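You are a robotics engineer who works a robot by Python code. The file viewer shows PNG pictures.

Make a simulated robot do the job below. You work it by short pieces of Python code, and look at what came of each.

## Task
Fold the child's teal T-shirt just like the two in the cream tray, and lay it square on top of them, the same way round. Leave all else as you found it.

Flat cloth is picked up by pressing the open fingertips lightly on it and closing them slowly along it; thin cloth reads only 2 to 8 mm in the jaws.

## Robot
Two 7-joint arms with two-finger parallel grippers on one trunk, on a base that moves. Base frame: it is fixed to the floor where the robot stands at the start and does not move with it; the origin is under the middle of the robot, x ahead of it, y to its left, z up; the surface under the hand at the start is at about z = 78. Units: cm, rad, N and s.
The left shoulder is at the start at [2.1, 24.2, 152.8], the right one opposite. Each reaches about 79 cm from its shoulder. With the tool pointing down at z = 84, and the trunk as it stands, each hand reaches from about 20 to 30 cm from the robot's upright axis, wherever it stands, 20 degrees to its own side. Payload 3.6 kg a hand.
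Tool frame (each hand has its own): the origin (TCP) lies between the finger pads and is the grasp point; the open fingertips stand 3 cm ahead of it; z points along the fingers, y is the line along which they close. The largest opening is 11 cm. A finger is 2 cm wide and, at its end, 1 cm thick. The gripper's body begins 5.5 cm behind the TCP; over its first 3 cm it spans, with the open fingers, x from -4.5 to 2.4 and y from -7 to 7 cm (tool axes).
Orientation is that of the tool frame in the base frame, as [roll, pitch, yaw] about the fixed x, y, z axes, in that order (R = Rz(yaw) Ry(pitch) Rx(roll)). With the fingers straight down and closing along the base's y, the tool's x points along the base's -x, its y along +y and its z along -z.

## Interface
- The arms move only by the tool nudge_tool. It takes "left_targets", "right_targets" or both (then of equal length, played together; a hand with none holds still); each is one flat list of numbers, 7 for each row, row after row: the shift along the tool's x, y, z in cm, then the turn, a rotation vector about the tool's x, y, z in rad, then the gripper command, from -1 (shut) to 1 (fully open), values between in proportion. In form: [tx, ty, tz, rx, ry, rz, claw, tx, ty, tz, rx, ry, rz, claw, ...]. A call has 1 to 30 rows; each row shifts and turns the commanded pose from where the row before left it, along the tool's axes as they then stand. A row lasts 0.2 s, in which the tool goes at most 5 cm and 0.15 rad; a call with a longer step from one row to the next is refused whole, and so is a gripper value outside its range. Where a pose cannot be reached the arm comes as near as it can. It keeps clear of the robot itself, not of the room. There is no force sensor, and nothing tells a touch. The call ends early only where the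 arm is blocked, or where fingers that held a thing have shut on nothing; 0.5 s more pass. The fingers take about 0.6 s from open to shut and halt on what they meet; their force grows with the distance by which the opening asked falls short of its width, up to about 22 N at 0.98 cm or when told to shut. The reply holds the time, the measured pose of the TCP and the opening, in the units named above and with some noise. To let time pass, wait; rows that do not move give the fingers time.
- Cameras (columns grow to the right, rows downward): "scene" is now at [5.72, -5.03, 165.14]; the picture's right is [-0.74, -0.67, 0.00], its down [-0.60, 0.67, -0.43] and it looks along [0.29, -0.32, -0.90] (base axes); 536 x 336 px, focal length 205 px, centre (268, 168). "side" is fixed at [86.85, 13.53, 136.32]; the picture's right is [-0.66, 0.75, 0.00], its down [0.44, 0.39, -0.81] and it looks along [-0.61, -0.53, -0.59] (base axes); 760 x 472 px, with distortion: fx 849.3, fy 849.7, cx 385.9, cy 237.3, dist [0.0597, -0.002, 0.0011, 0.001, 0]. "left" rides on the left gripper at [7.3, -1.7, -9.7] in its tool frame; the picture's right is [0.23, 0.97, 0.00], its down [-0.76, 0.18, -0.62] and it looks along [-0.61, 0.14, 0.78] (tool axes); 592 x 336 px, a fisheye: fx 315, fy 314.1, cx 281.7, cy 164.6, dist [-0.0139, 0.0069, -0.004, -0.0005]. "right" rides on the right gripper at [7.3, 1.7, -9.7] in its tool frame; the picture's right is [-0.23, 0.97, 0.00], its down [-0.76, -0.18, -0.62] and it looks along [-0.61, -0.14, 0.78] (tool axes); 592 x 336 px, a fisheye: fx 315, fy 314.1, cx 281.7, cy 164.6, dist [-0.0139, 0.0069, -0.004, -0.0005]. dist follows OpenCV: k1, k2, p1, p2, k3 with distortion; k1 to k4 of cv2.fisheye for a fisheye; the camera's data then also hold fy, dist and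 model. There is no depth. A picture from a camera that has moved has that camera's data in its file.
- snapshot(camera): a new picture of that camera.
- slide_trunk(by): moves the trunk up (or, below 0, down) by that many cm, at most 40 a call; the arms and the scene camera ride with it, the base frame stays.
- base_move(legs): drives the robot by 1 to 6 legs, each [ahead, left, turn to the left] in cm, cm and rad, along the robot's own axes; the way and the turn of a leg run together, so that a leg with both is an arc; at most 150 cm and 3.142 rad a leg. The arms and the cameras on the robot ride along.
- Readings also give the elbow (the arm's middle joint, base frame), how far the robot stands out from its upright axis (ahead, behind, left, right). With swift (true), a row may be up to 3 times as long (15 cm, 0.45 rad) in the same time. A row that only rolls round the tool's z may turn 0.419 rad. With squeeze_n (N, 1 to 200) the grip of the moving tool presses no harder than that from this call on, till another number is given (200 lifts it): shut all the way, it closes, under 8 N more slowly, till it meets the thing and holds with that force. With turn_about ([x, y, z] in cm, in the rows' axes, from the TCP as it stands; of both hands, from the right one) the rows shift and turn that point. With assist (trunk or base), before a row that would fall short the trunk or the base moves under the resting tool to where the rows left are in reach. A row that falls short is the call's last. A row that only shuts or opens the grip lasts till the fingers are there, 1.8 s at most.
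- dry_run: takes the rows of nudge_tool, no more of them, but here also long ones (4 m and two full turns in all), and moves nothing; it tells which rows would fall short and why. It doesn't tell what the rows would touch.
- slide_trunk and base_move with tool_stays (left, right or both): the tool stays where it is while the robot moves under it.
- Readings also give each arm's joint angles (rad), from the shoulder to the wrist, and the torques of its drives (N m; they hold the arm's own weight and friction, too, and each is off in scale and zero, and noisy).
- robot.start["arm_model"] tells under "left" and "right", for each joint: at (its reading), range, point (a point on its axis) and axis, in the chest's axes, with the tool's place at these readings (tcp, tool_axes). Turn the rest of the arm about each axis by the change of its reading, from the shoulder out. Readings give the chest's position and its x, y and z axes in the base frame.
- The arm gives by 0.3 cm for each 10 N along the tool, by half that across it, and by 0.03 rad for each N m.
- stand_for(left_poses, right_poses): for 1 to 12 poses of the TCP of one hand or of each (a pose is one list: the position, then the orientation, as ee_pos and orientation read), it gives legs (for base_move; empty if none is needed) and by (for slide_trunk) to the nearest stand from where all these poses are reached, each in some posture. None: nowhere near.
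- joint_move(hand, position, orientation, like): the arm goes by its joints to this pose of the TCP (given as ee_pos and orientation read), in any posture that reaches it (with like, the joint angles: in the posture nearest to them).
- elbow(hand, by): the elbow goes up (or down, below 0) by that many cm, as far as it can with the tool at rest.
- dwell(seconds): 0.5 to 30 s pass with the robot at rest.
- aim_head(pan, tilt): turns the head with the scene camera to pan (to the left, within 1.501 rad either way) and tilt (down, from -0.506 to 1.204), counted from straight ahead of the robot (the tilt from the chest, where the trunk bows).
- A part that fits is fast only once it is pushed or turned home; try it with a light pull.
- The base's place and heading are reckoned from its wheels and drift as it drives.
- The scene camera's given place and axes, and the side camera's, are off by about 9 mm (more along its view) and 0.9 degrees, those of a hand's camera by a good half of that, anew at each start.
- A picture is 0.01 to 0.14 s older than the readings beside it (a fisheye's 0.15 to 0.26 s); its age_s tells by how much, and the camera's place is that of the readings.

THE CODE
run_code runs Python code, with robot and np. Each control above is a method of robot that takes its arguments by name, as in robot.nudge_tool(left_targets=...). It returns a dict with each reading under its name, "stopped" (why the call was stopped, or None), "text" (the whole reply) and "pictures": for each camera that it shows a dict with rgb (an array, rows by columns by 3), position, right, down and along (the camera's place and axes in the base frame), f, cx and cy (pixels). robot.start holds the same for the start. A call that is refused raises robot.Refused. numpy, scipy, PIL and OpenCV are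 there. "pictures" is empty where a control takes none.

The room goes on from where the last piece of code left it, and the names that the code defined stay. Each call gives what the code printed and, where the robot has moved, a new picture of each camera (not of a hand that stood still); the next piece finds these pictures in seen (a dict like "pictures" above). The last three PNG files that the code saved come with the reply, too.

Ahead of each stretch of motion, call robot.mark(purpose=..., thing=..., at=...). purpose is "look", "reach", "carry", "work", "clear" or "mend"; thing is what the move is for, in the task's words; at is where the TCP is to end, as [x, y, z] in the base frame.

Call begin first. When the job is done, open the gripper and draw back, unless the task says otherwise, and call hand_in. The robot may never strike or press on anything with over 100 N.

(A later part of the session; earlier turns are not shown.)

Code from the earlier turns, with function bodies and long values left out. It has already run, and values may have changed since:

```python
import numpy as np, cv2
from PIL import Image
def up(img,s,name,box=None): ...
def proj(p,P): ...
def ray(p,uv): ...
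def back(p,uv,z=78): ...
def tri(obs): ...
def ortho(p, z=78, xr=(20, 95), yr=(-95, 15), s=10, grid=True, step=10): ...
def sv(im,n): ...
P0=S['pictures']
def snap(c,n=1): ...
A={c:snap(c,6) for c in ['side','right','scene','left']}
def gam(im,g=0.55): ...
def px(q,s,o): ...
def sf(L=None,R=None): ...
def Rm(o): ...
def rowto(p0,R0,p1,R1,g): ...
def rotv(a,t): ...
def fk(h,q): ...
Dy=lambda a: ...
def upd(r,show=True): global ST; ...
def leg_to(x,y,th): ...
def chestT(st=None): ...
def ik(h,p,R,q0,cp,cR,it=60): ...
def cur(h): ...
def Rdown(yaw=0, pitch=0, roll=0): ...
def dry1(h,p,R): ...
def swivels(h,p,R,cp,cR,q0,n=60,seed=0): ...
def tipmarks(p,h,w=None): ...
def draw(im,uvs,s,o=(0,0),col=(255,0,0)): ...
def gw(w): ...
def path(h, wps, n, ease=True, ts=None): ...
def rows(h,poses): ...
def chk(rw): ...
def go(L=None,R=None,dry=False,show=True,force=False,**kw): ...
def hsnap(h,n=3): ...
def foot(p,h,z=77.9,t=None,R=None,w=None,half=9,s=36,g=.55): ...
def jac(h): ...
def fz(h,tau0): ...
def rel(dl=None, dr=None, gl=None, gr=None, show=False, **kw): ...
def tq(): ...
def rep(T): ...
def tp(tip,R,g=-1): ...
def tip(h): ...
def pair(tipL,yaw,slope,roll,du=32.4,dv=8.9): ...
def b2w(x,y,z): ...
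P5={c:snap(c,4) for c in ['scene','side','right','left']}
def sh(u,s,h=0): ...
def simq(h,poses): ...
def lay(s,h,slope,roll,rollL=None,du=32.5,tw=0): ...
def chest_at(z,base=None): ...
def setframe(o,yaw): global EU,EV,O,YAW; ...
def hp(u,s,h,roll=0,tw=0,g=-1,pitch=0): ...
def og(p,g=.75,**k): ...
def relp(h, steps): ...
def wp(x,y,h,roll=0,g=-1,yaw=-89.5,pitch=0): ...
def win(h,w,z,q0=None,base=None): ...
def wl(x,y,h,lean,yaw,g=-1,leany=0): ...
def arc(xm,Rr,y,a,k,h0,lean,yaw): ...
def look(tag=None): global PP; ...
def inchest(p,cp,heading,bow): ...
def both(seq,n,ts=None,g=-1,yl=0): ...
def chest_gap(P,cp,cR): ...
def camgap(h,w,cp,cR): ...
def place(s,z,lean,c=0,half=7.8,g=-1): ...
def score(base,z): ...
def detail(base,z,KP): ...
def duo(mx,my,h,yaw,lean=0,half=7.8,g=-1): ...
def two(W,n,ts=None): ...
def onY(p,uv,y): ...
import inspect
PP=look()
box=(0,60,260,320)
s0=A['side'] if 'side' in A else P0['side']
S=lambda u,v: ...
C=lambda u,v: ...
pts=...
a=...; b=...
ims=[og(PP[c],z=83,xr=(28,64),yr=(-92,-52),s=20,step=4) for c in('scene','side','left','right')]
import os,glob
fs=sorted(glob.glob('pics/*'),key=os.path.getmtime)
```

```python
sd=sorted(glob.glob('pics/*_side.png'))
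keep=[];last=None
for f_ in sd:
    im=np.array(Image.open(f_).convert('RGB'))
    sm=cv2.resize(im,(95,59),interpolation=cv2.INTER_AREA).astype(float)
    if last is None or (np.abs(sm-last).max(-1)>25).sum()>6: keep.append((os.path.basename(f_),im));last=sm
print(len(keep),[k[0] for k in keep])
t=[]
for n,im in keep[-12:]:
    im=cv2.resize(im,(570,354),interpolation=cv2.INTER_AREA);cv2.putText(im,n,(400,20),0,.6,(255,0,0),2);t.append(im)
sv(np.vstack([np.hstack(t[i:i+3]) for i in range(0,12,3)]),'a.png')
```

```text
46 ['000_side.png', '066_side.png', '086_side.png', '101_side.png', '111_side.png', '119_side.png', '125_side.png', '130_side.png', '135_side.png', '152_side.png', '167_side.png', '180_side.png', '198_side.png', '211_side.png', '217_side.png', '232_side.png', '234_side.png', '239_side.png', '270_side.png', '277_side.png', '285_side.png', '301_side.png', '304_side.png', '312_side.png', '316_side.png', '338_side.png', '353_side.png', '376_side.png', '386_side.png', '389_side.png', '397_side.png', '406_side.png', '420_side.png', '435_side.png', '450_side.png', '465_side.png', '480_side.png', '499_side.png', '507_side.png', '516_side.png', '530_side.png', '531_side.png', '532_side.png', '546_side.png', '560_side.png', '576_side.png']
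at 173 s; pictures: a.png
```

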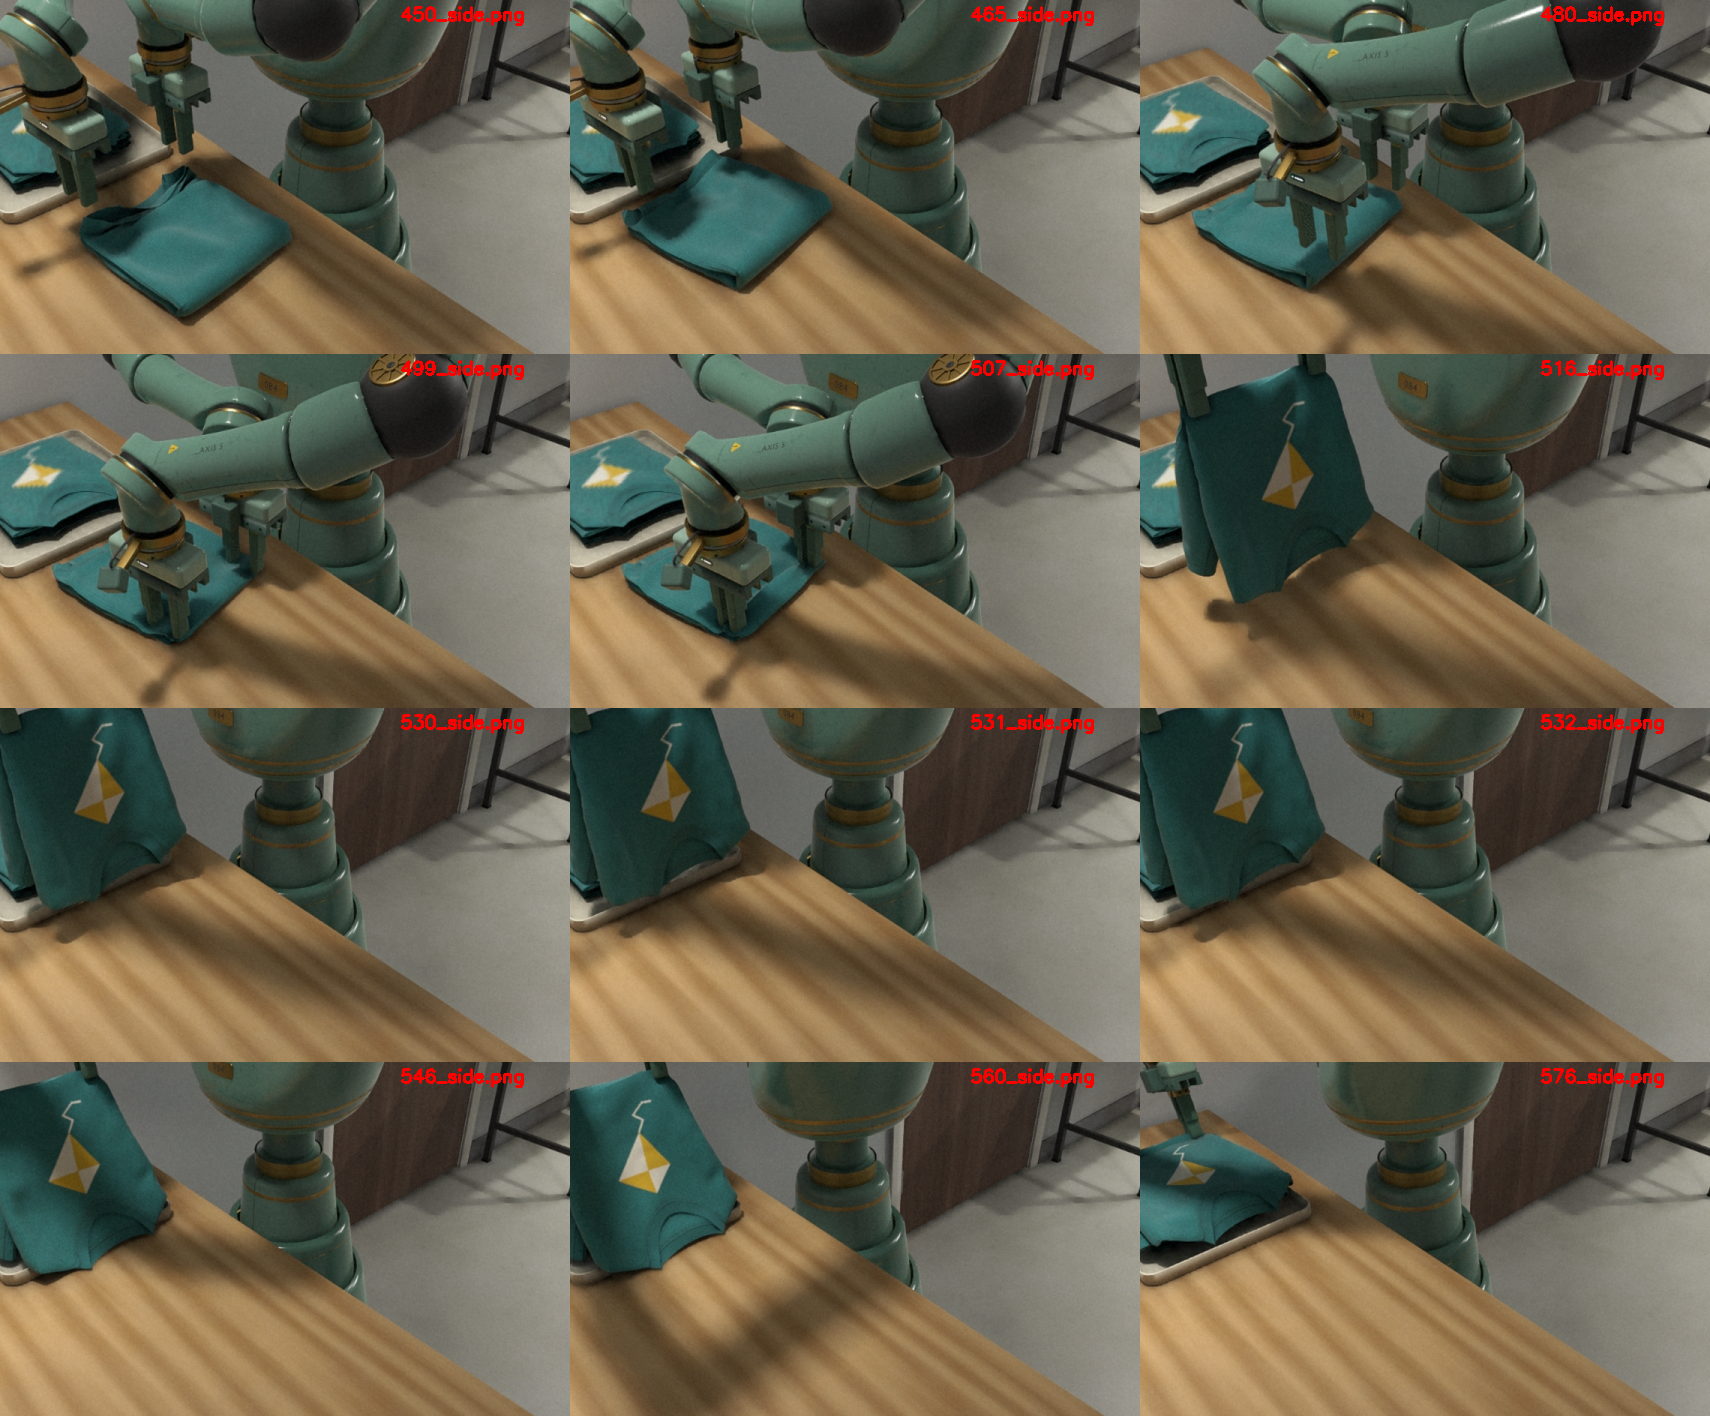

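```python
t=[]
for n,im in keep[-24:-12]:
    im=cv2.resize(im,(570,354),interpolation=cv2.INTER_AREA);cv2.putText(im,n,(400,20),0,.6,(255,0,0),2);t.append(im)
sv(np.vstack([np.hstack(t[i:i+3]) for i in range(0,12,3)]),'a.png')
def near(c,n):
    fs=sorted(glob.glob('pics/*_%s.png'%c));fs=[f for f in fs if int(os.path.basename(f)[:3])>=n];return fs[0]
t=[]
for n in(516,530,546,560):
    row=[]
    for c in('scene','left','right'):
        im=np.array(Image.open(near(c,n)).convert('RGB'));im=gam(im.astype(np.float32),.7);im=cv2.resize(im,(592,336));cv2.putText(im,os.path.basename(near(c,n)),(400,20),0,.6,(255,0,0),2);row.append(im)
    t.append(np.hstack(row))
sv(np.vstack(t),'b.png')
```

```text
at 173 s; pictures: a.png, b.png
```

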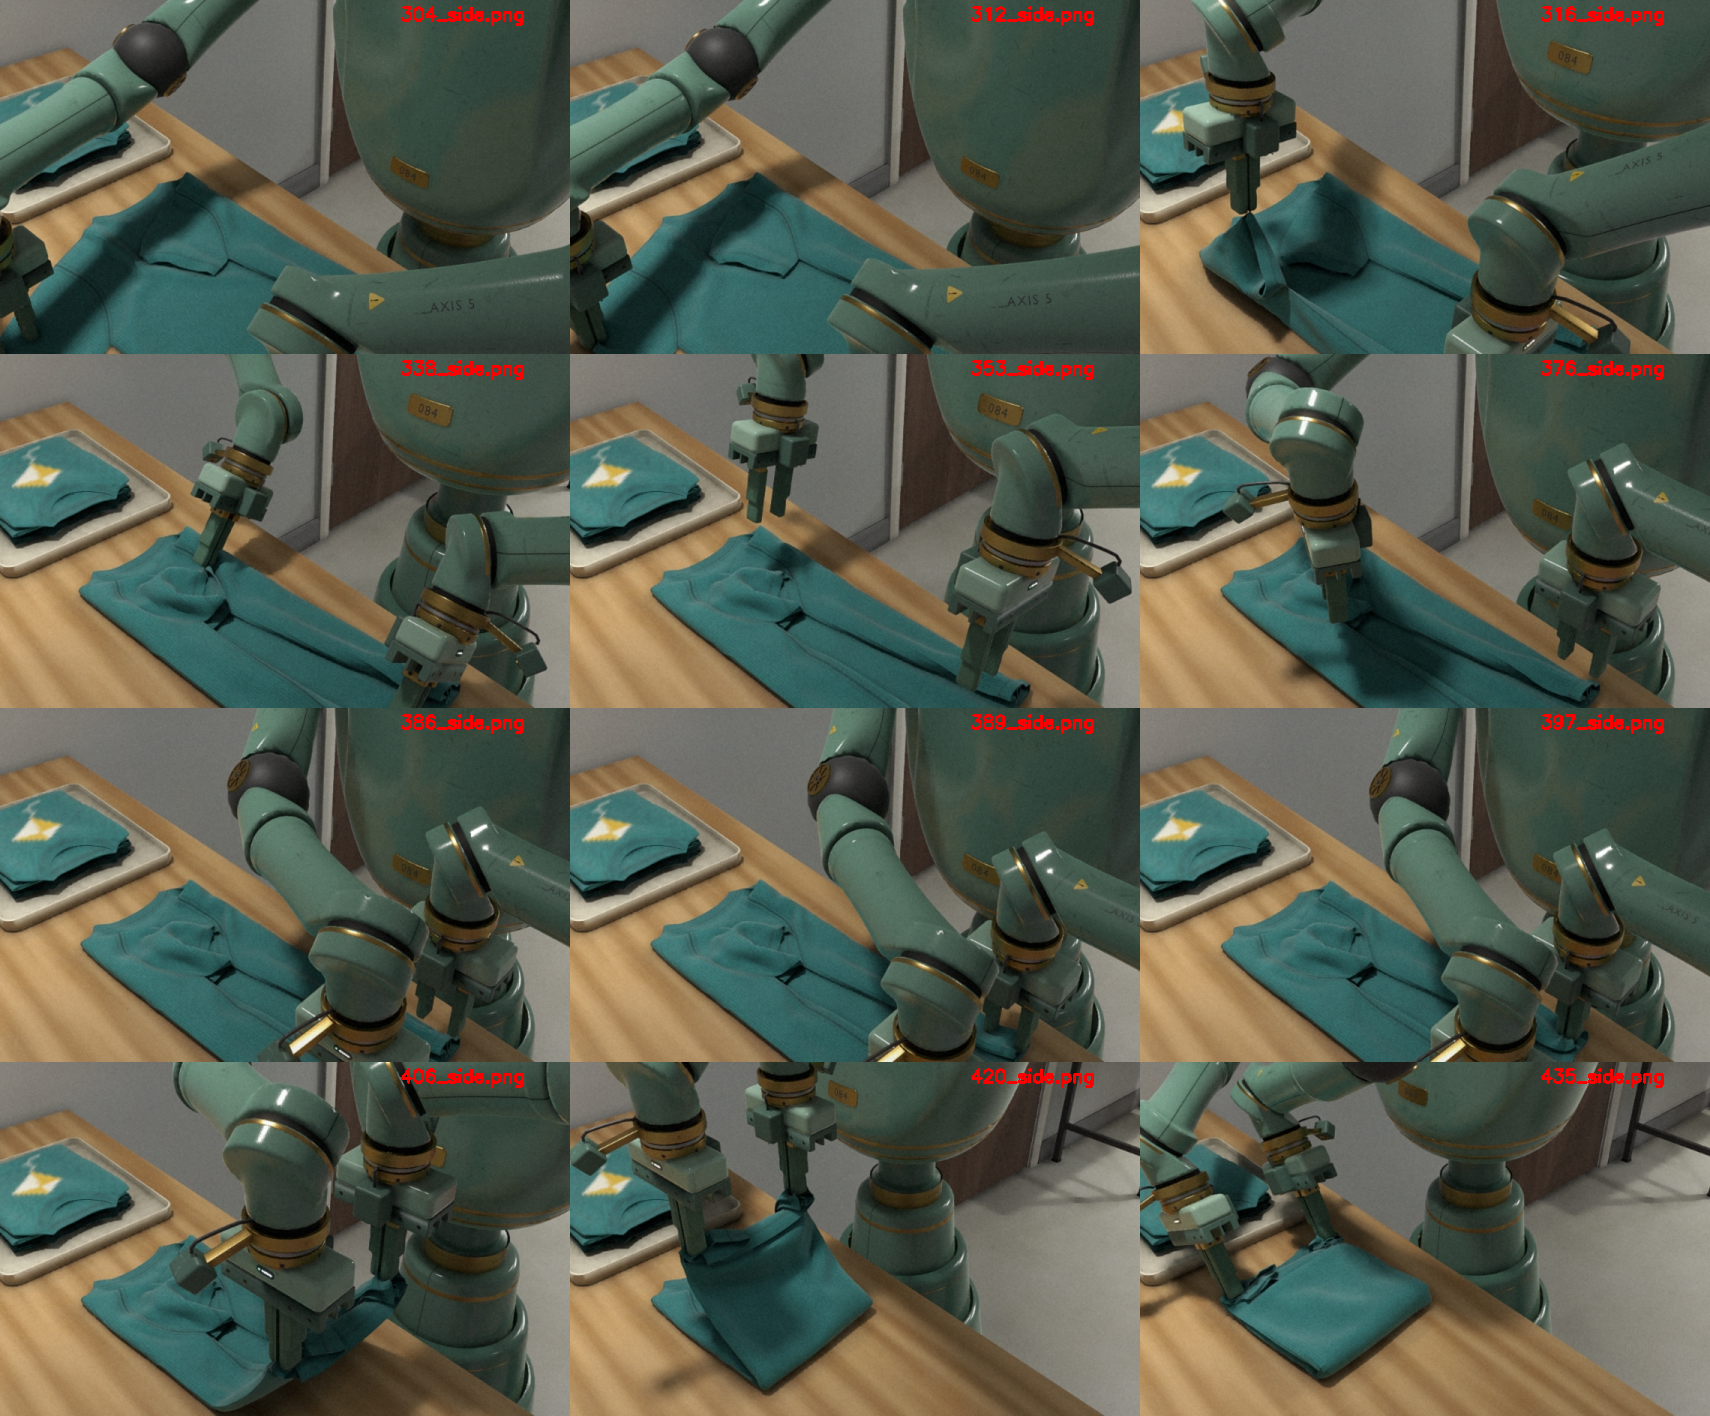

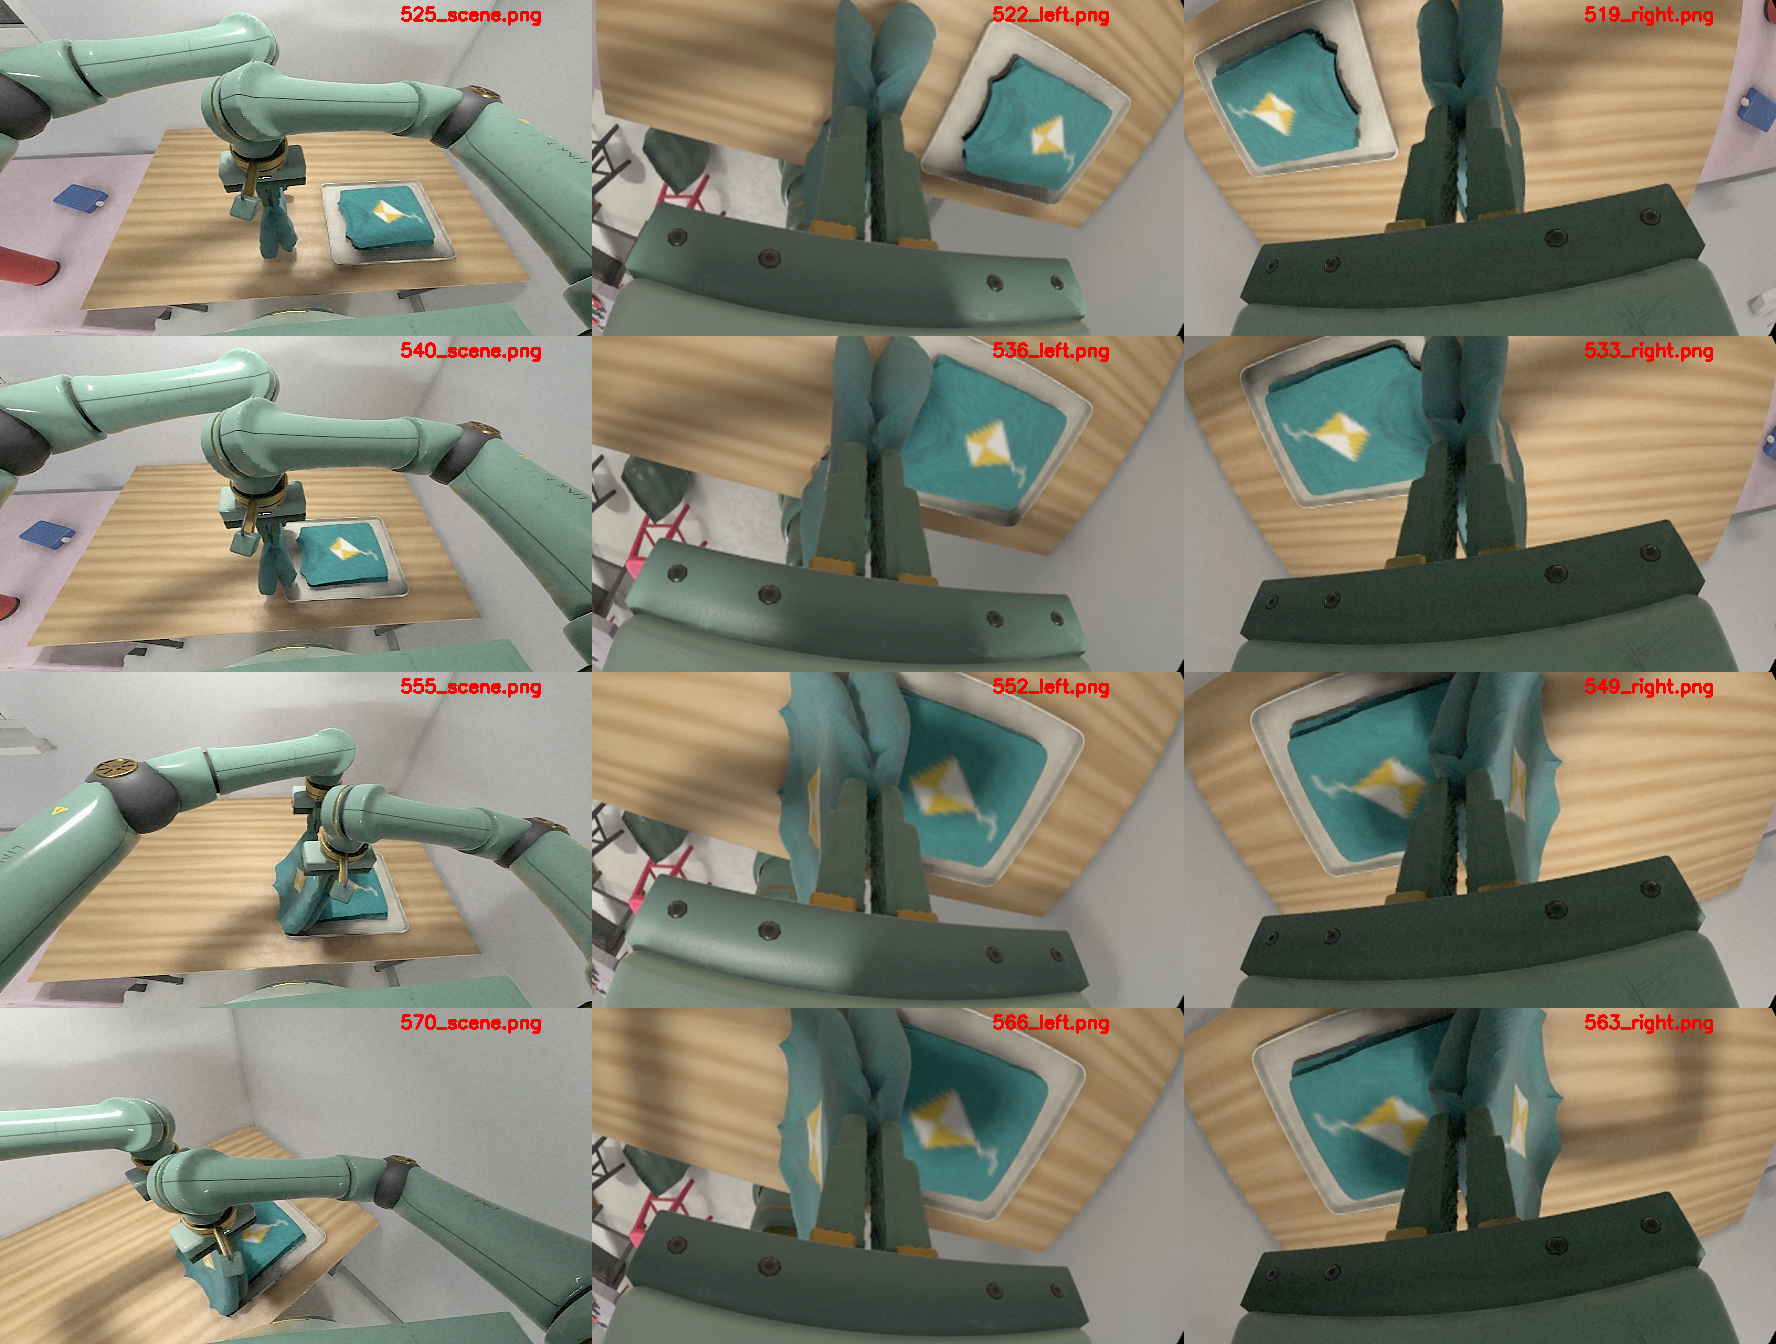

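```python
for lean in(19,24,30):
    W=[place(0.9,82.6,lean,half=7.9)];L,R=two(W,5);go(L,R,dry=True)
    try: print(lean,simq('left',L)[-1],simq('right',R)[-1])
    except Exception as e: print(e)
```

```text
DRY {'left_targets': (np.float64(0.69), np.float64(0.001)), 'right_targets': (np.float64(0.7), np.float64(0.001))} left hand would fall short: row 5 (row 5: the arm is stretched; short by 0.4 cm and 0.0 rad; the last pose is in reach with the trunk moved by -10.0 cm; with assist the robot looks for a place from which the rows are in reach)
left 4 [ 53.4 -85.7  85.8] [ 1.24 -0.32 -1.8   0.19  2.02 -1.78 -1.34] 0.16 [ 42. -67. 115.]
left 5 [ 53.3 -86.1  85.4] [ 1.24 -0.32 -1.8   0.19  2.02 -1.77 -1.35] 0.49 [ 42. -67. 115.]
'NoneType' object is not subscriptable
DRY {'left_targets': (np.float64(0.75), np.float64(0.022)), 'right_targets': (np.float64(0.76), np.float64(0.022))} left hand would fall short: row 3, 4, 5 (row 3: the arm is stretched; short by 0.6 cm and 0.017 rad; the last pose is in reach with the trunk moved by -15.0 cm; with assist the robot looks for a place from which the rows are in reach)
left 3 [ 53.4 -85.4  86.1] [ 1.24 -0.32 -1.81  0.19  2.05 -1.85 -1.31] 0.61 [ 42. -67. 115.]
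left 4 [ 53.3 -85.9  85.7] [ 1.21 -0.26 -1.52  0.32  1.78 -1.93 -1.21] 1.7 [ 40. -68. 115.]
left 5 [ 53.3 -86.3  85.3] [ 1.13 -0.27 -1.11  0.35  1.37 -2.03 -1.18] 2.69 [ 41. -68. 116.]
'NoneType' object is not subscriptable
DRY {'left_targets': (np.float64(0.83), np.float64(0.048)), 'right_targets': (np.float64(0.84), np.float64(0.047))} left hand would fall short: row 2, 3, 4, 5 (row 2: the arm is stretched; short by 0.4 cm and 0.017 rad; the last pose is in reach with the trunk moved by -20.0 cm; with assist the robot looks for a place from which the rows are in reach)
left 2 [ 53.4 -85.   86.6] [ 1.25 -0.32 -1.81  0.19  2.06 -1.88 -1.29] 0.4 [ 42. -67. 115.]
left 3 [ 53.4 -85.6  86. ] [ 1.19 -0.26 -1.39  0.35  1.68 -2.03 -1.15] 2.29 [ 41. -68. 116.]
left 4 [ 53.3 -86.2  85.6] [ 1.12 -0.28 -1.    0.35  1.28 -2.14 -1.14] 3.96 [ 41. -68. 116.]
left 5 [ 53.3 -86.6  85.2] [ 1.09 -0.29 -0.86  0.35  1.14 -2.17 -1.14] 5.11 [ 41. -68. 116.]
'NoneType' object is not subscriptable
at 173 s; pictures: scene, side
```

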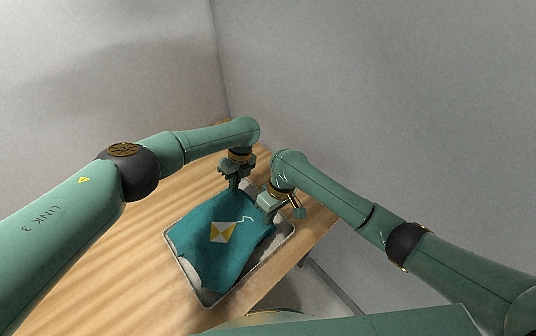

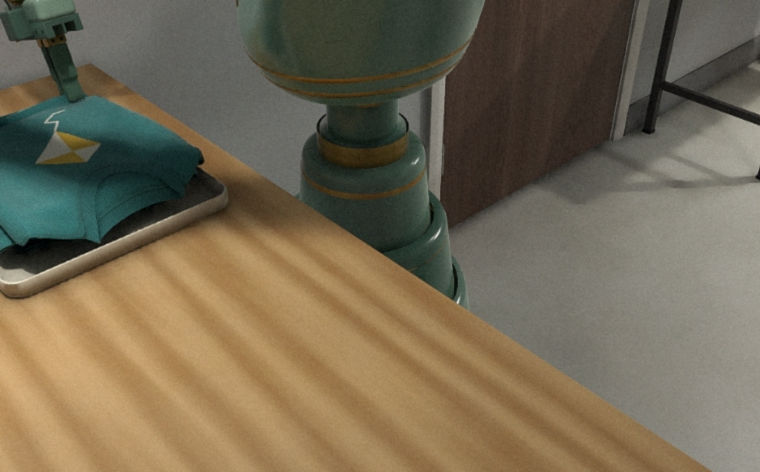

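```python
W=[place(1.6,84.0,17,half=7.9),place(0.8,82.7,15,half=7.9)];L,R=two(W,6)
robot.mark(purpose='carry',thing='teal T-shirt',at=[float(x) for x in R[-1][0]])
T0=tq();r=go(L,R)
if r:
    rep(T0);look()
    sv(np.vstack([cv2.resize(gam(PP[h]['f32'],.7),None,fx=2,fy=2,interpolation=cv2.INTER_CUBIC) for h in('left','right')]),'c.png')
    up(gam(PP['side']['f32'],.65),4,'a.png',(0,60,260,320));up(gam(PP['scene']['f32'],.65),7,'b.png',(150,165,310,320))
```

```text
t 174.7 stopped None
  left [53.3, -85.89, 85.96] [-2.868, -0.002, -0.052] w 0.54 q [1.276, -0.173, -1.791, 0.496, 2.0, -1.738, -1.22] elb [46.41, -65.3, 115.51]
  right [37.61, -85.03, 85.95] [2.873, 0.002, 3.091] w 0.78 q [0.623, 0.25, -0.885, 1.581, 1.536, -2.07, 0.948] elb [8.7, -93.19, 101.7]
  base [11.09, -55.99, -0.706] chest [13.18, -57.91, 127.32] [0.7574, -0.6479, -0.0802] out [61.0, 31.0, 30.0, 37.0] trunk [-38.6, 37.7]
174.7 [('left', [53.3, -85.89, 85.96], 0.54, (8.1, array([ 0.2,  2.9, 10. ]))), ('right', [37.61, -85.03, 85.95], 0.78, (10.1, array([2.9, 2.9, 7.4])))]
at 175 s; pictures: scene, right, left, side, c.png, a.png, b.png
```

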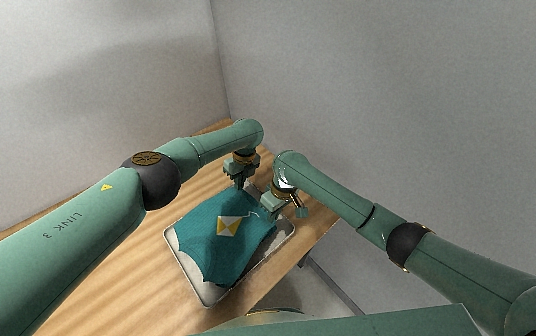

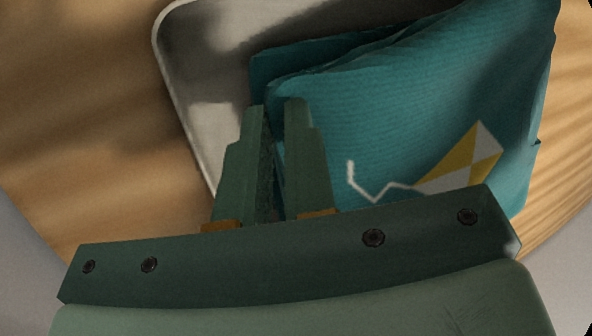

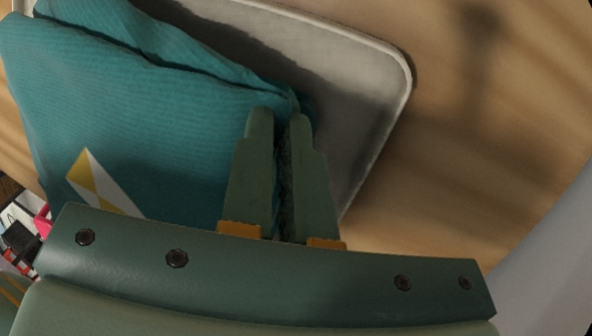

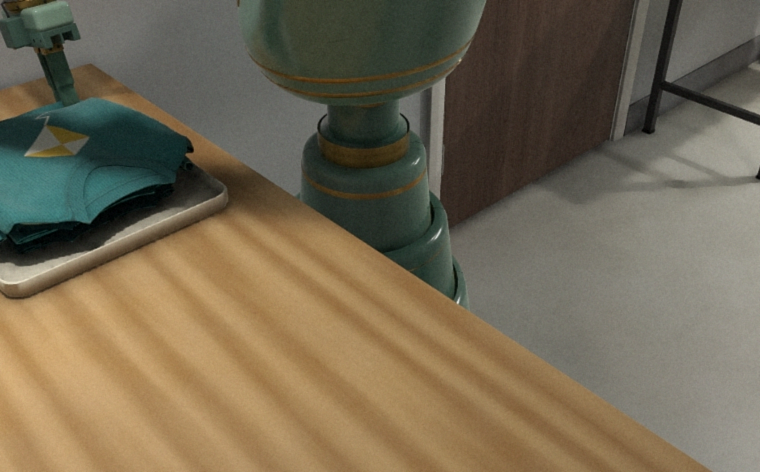

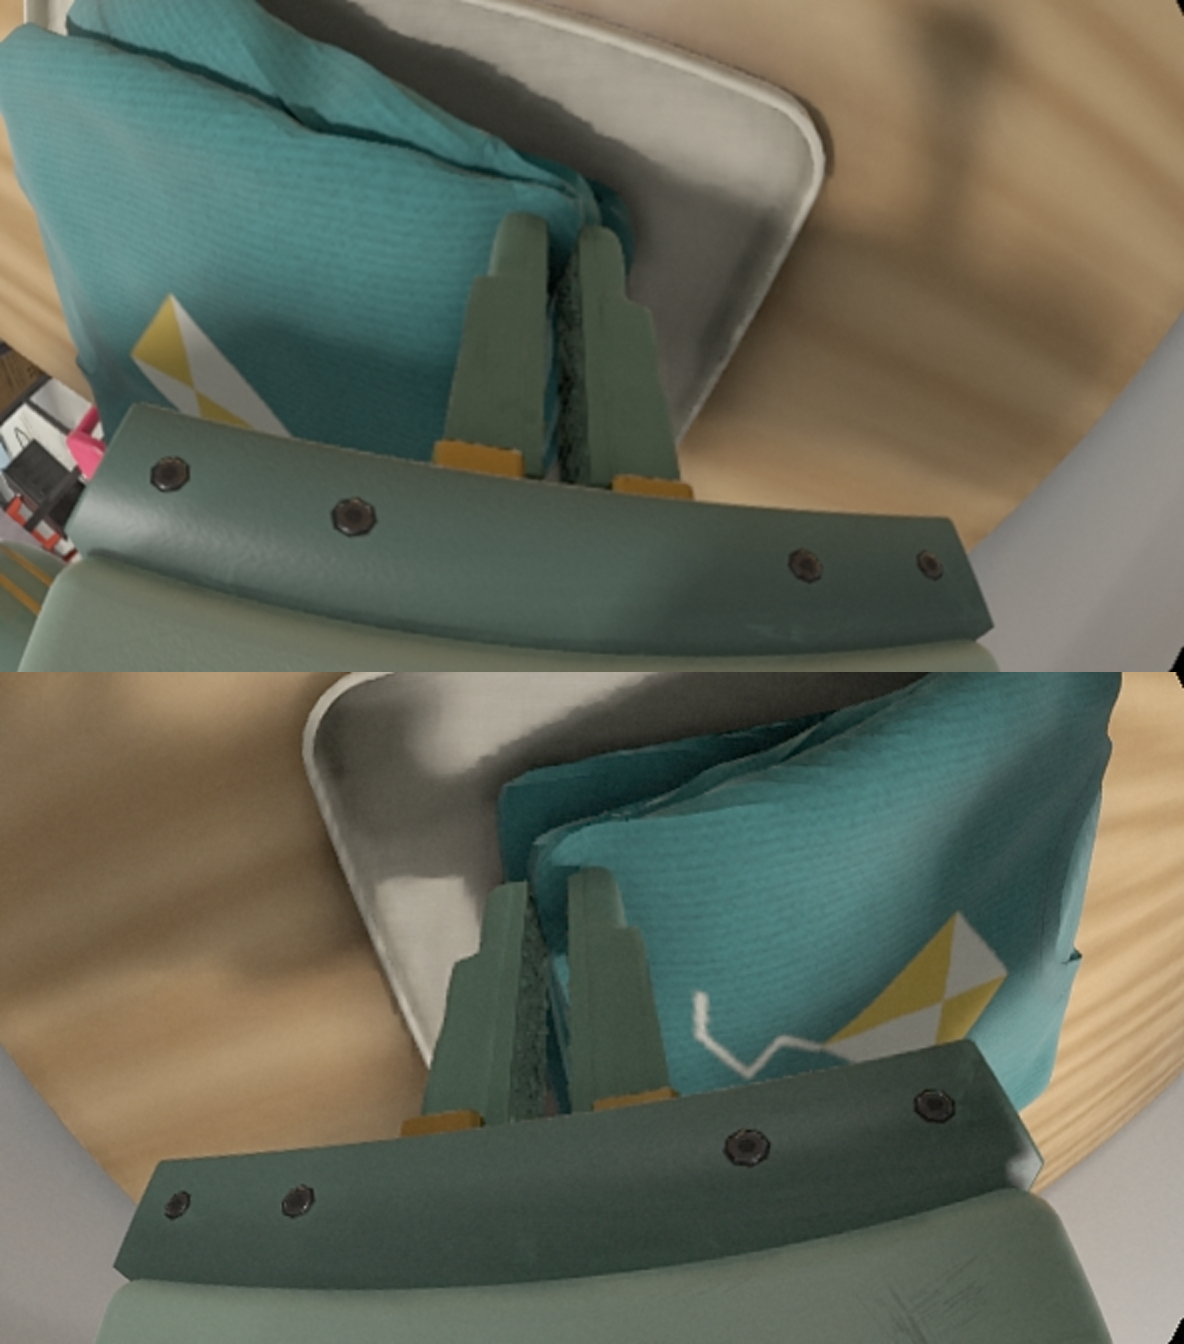

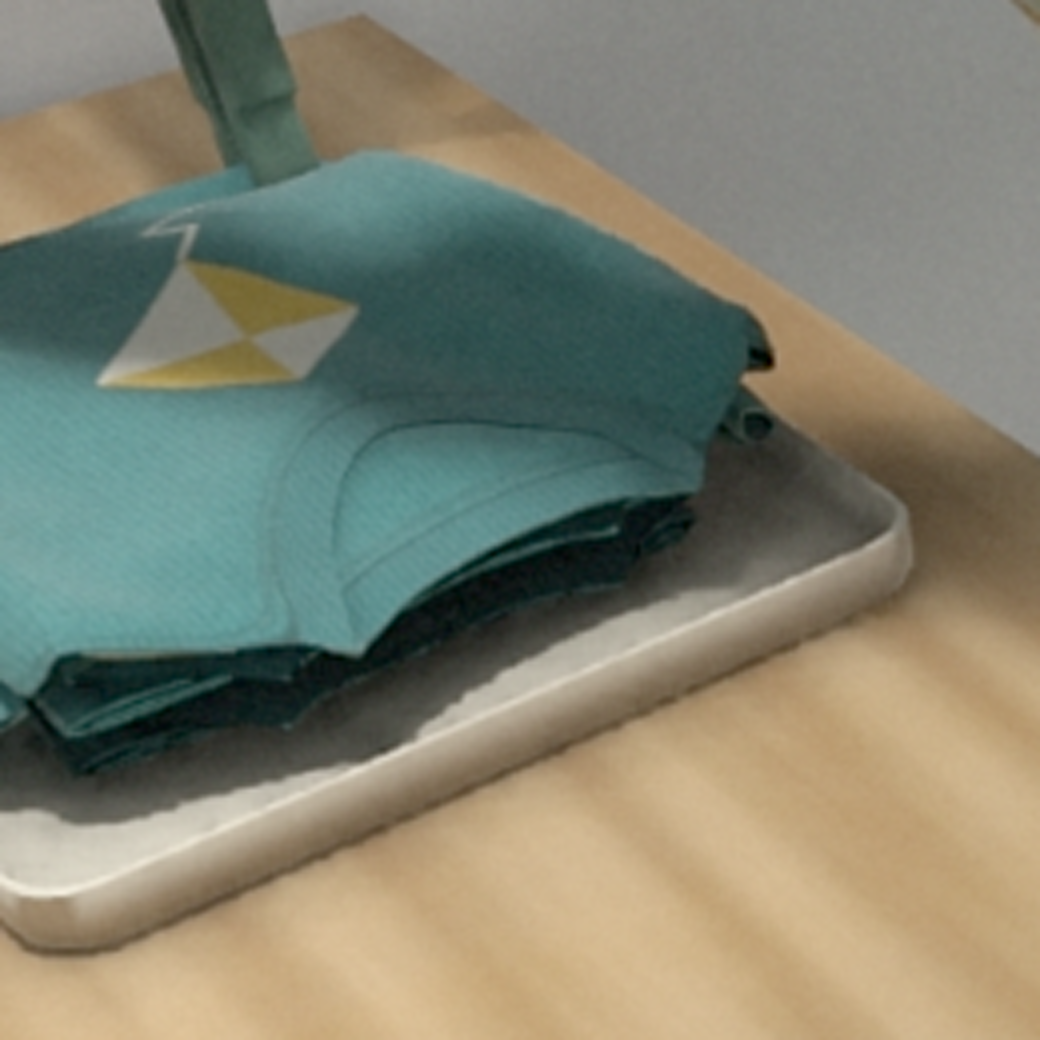

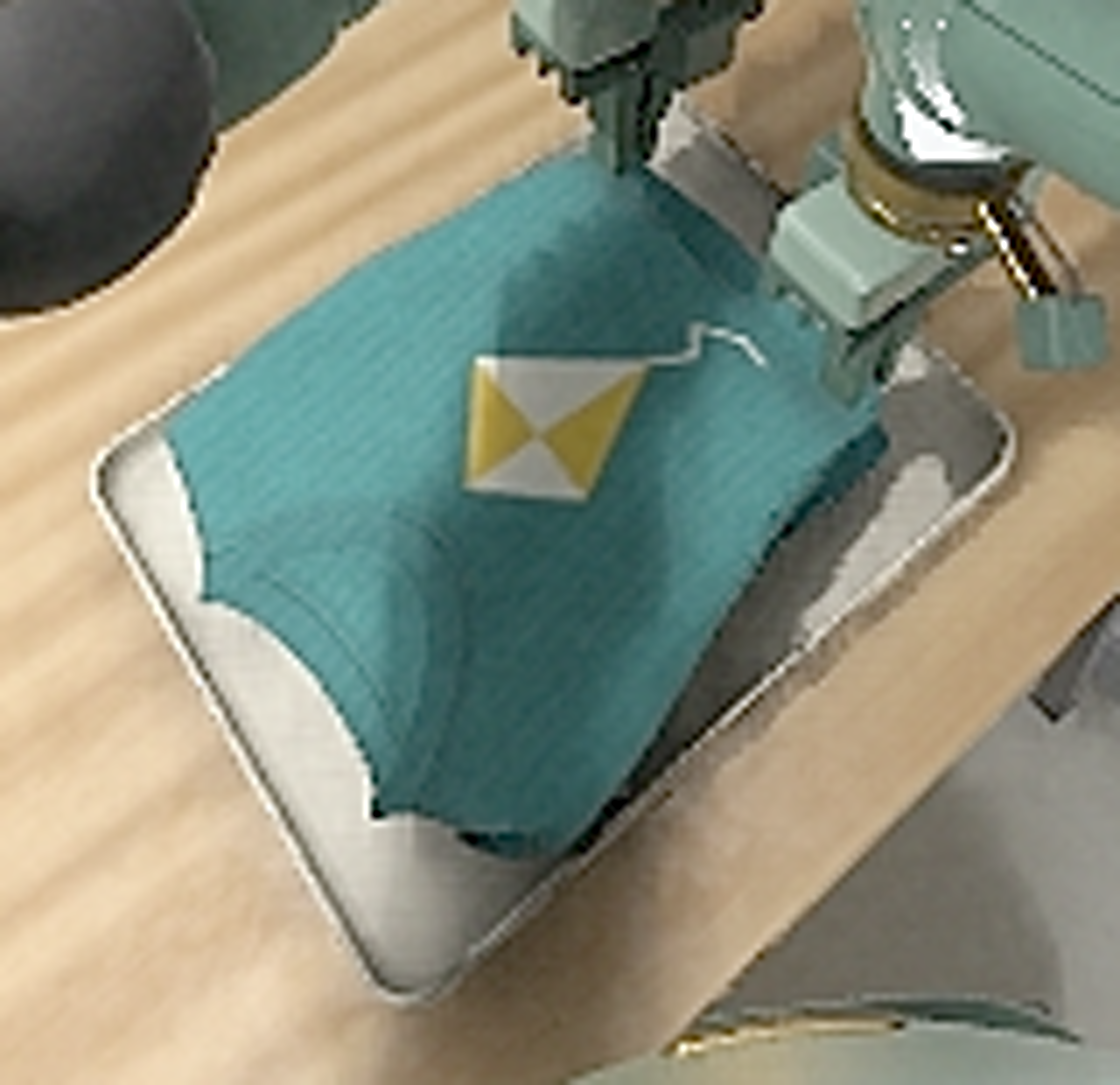

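```python
robot.mark(purpose='clear',thing='teal T-shirt',at=[37.6,-84.3,94.0])
d=[[0,0,.6],[0,-.15,.1],[0,-.15,.2],[0,0,.8],[0,.3,1.8],[0,.4,2.4],[0,.3,2.0]]
g=[-1,gw(1.9),gw(2.8),gw(3),gw(3),gw(3),gw(3)]
k={}
for h in('left','right'):
    Rr=cur(h)[1];k[h+'_targets']=sum([[float(x) for x in Rr.T@np.array(s)]+[0,0,0,float(gg)] for s,gg in zip(d,g)],[])
print(robot.dry_run(**k)['text'])
r=rel(d,d,g,g,show=True)
look()
def show3():
    sv(np.vstack([cv2.resize(gam(PP[h]['f32'],.7),None,fx=2,fy=2,interpolation=cv2.INTER_CUBIC) for h in('left','right')]),'c.png')
    up(gam(PP['side']['f32'],.65),4,'a.png',(0,60,260,320))
    uv=proj(PP['scene'],np.array([46,-74,82.]));u,v=int(uv[0]),int(uv[1]);v=min(v,336-78);up(gam(PP['scene']['f32'],.65),7,'b.png',(u-80,v-78,u+80,v+78))
show3()
```

```text
every row is in reach
t 176.8 stopped None
  left [53.38, -85.13, 93.48] [-2.878, -0.005, -0.055] w 2.85 q [1.457, 0.023, -1.801, 0.941, 2.138, -1.855, -0.955] elb [52.29, -62.4, 120.49]
  right [37.52, -84.45, 93.51] [2.882, 0.0, 3.091] w 3.09 q [0.764, 0.3, -0.941, 1.759, 1.805, -2.25, 1.253] elb [10.1, -96.39, 104.6]
  base [11.09, -56.0, -0.708] chest [13.29, -58.05, 127.32] [0.7572, -0.648, -0.0815] out [60.0, 31.0, 30.0, 38.0] trunk [-38.6, 37.7]
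at 177 s; pictures: scene, right, left, side, c.png, a.png, b.png
```

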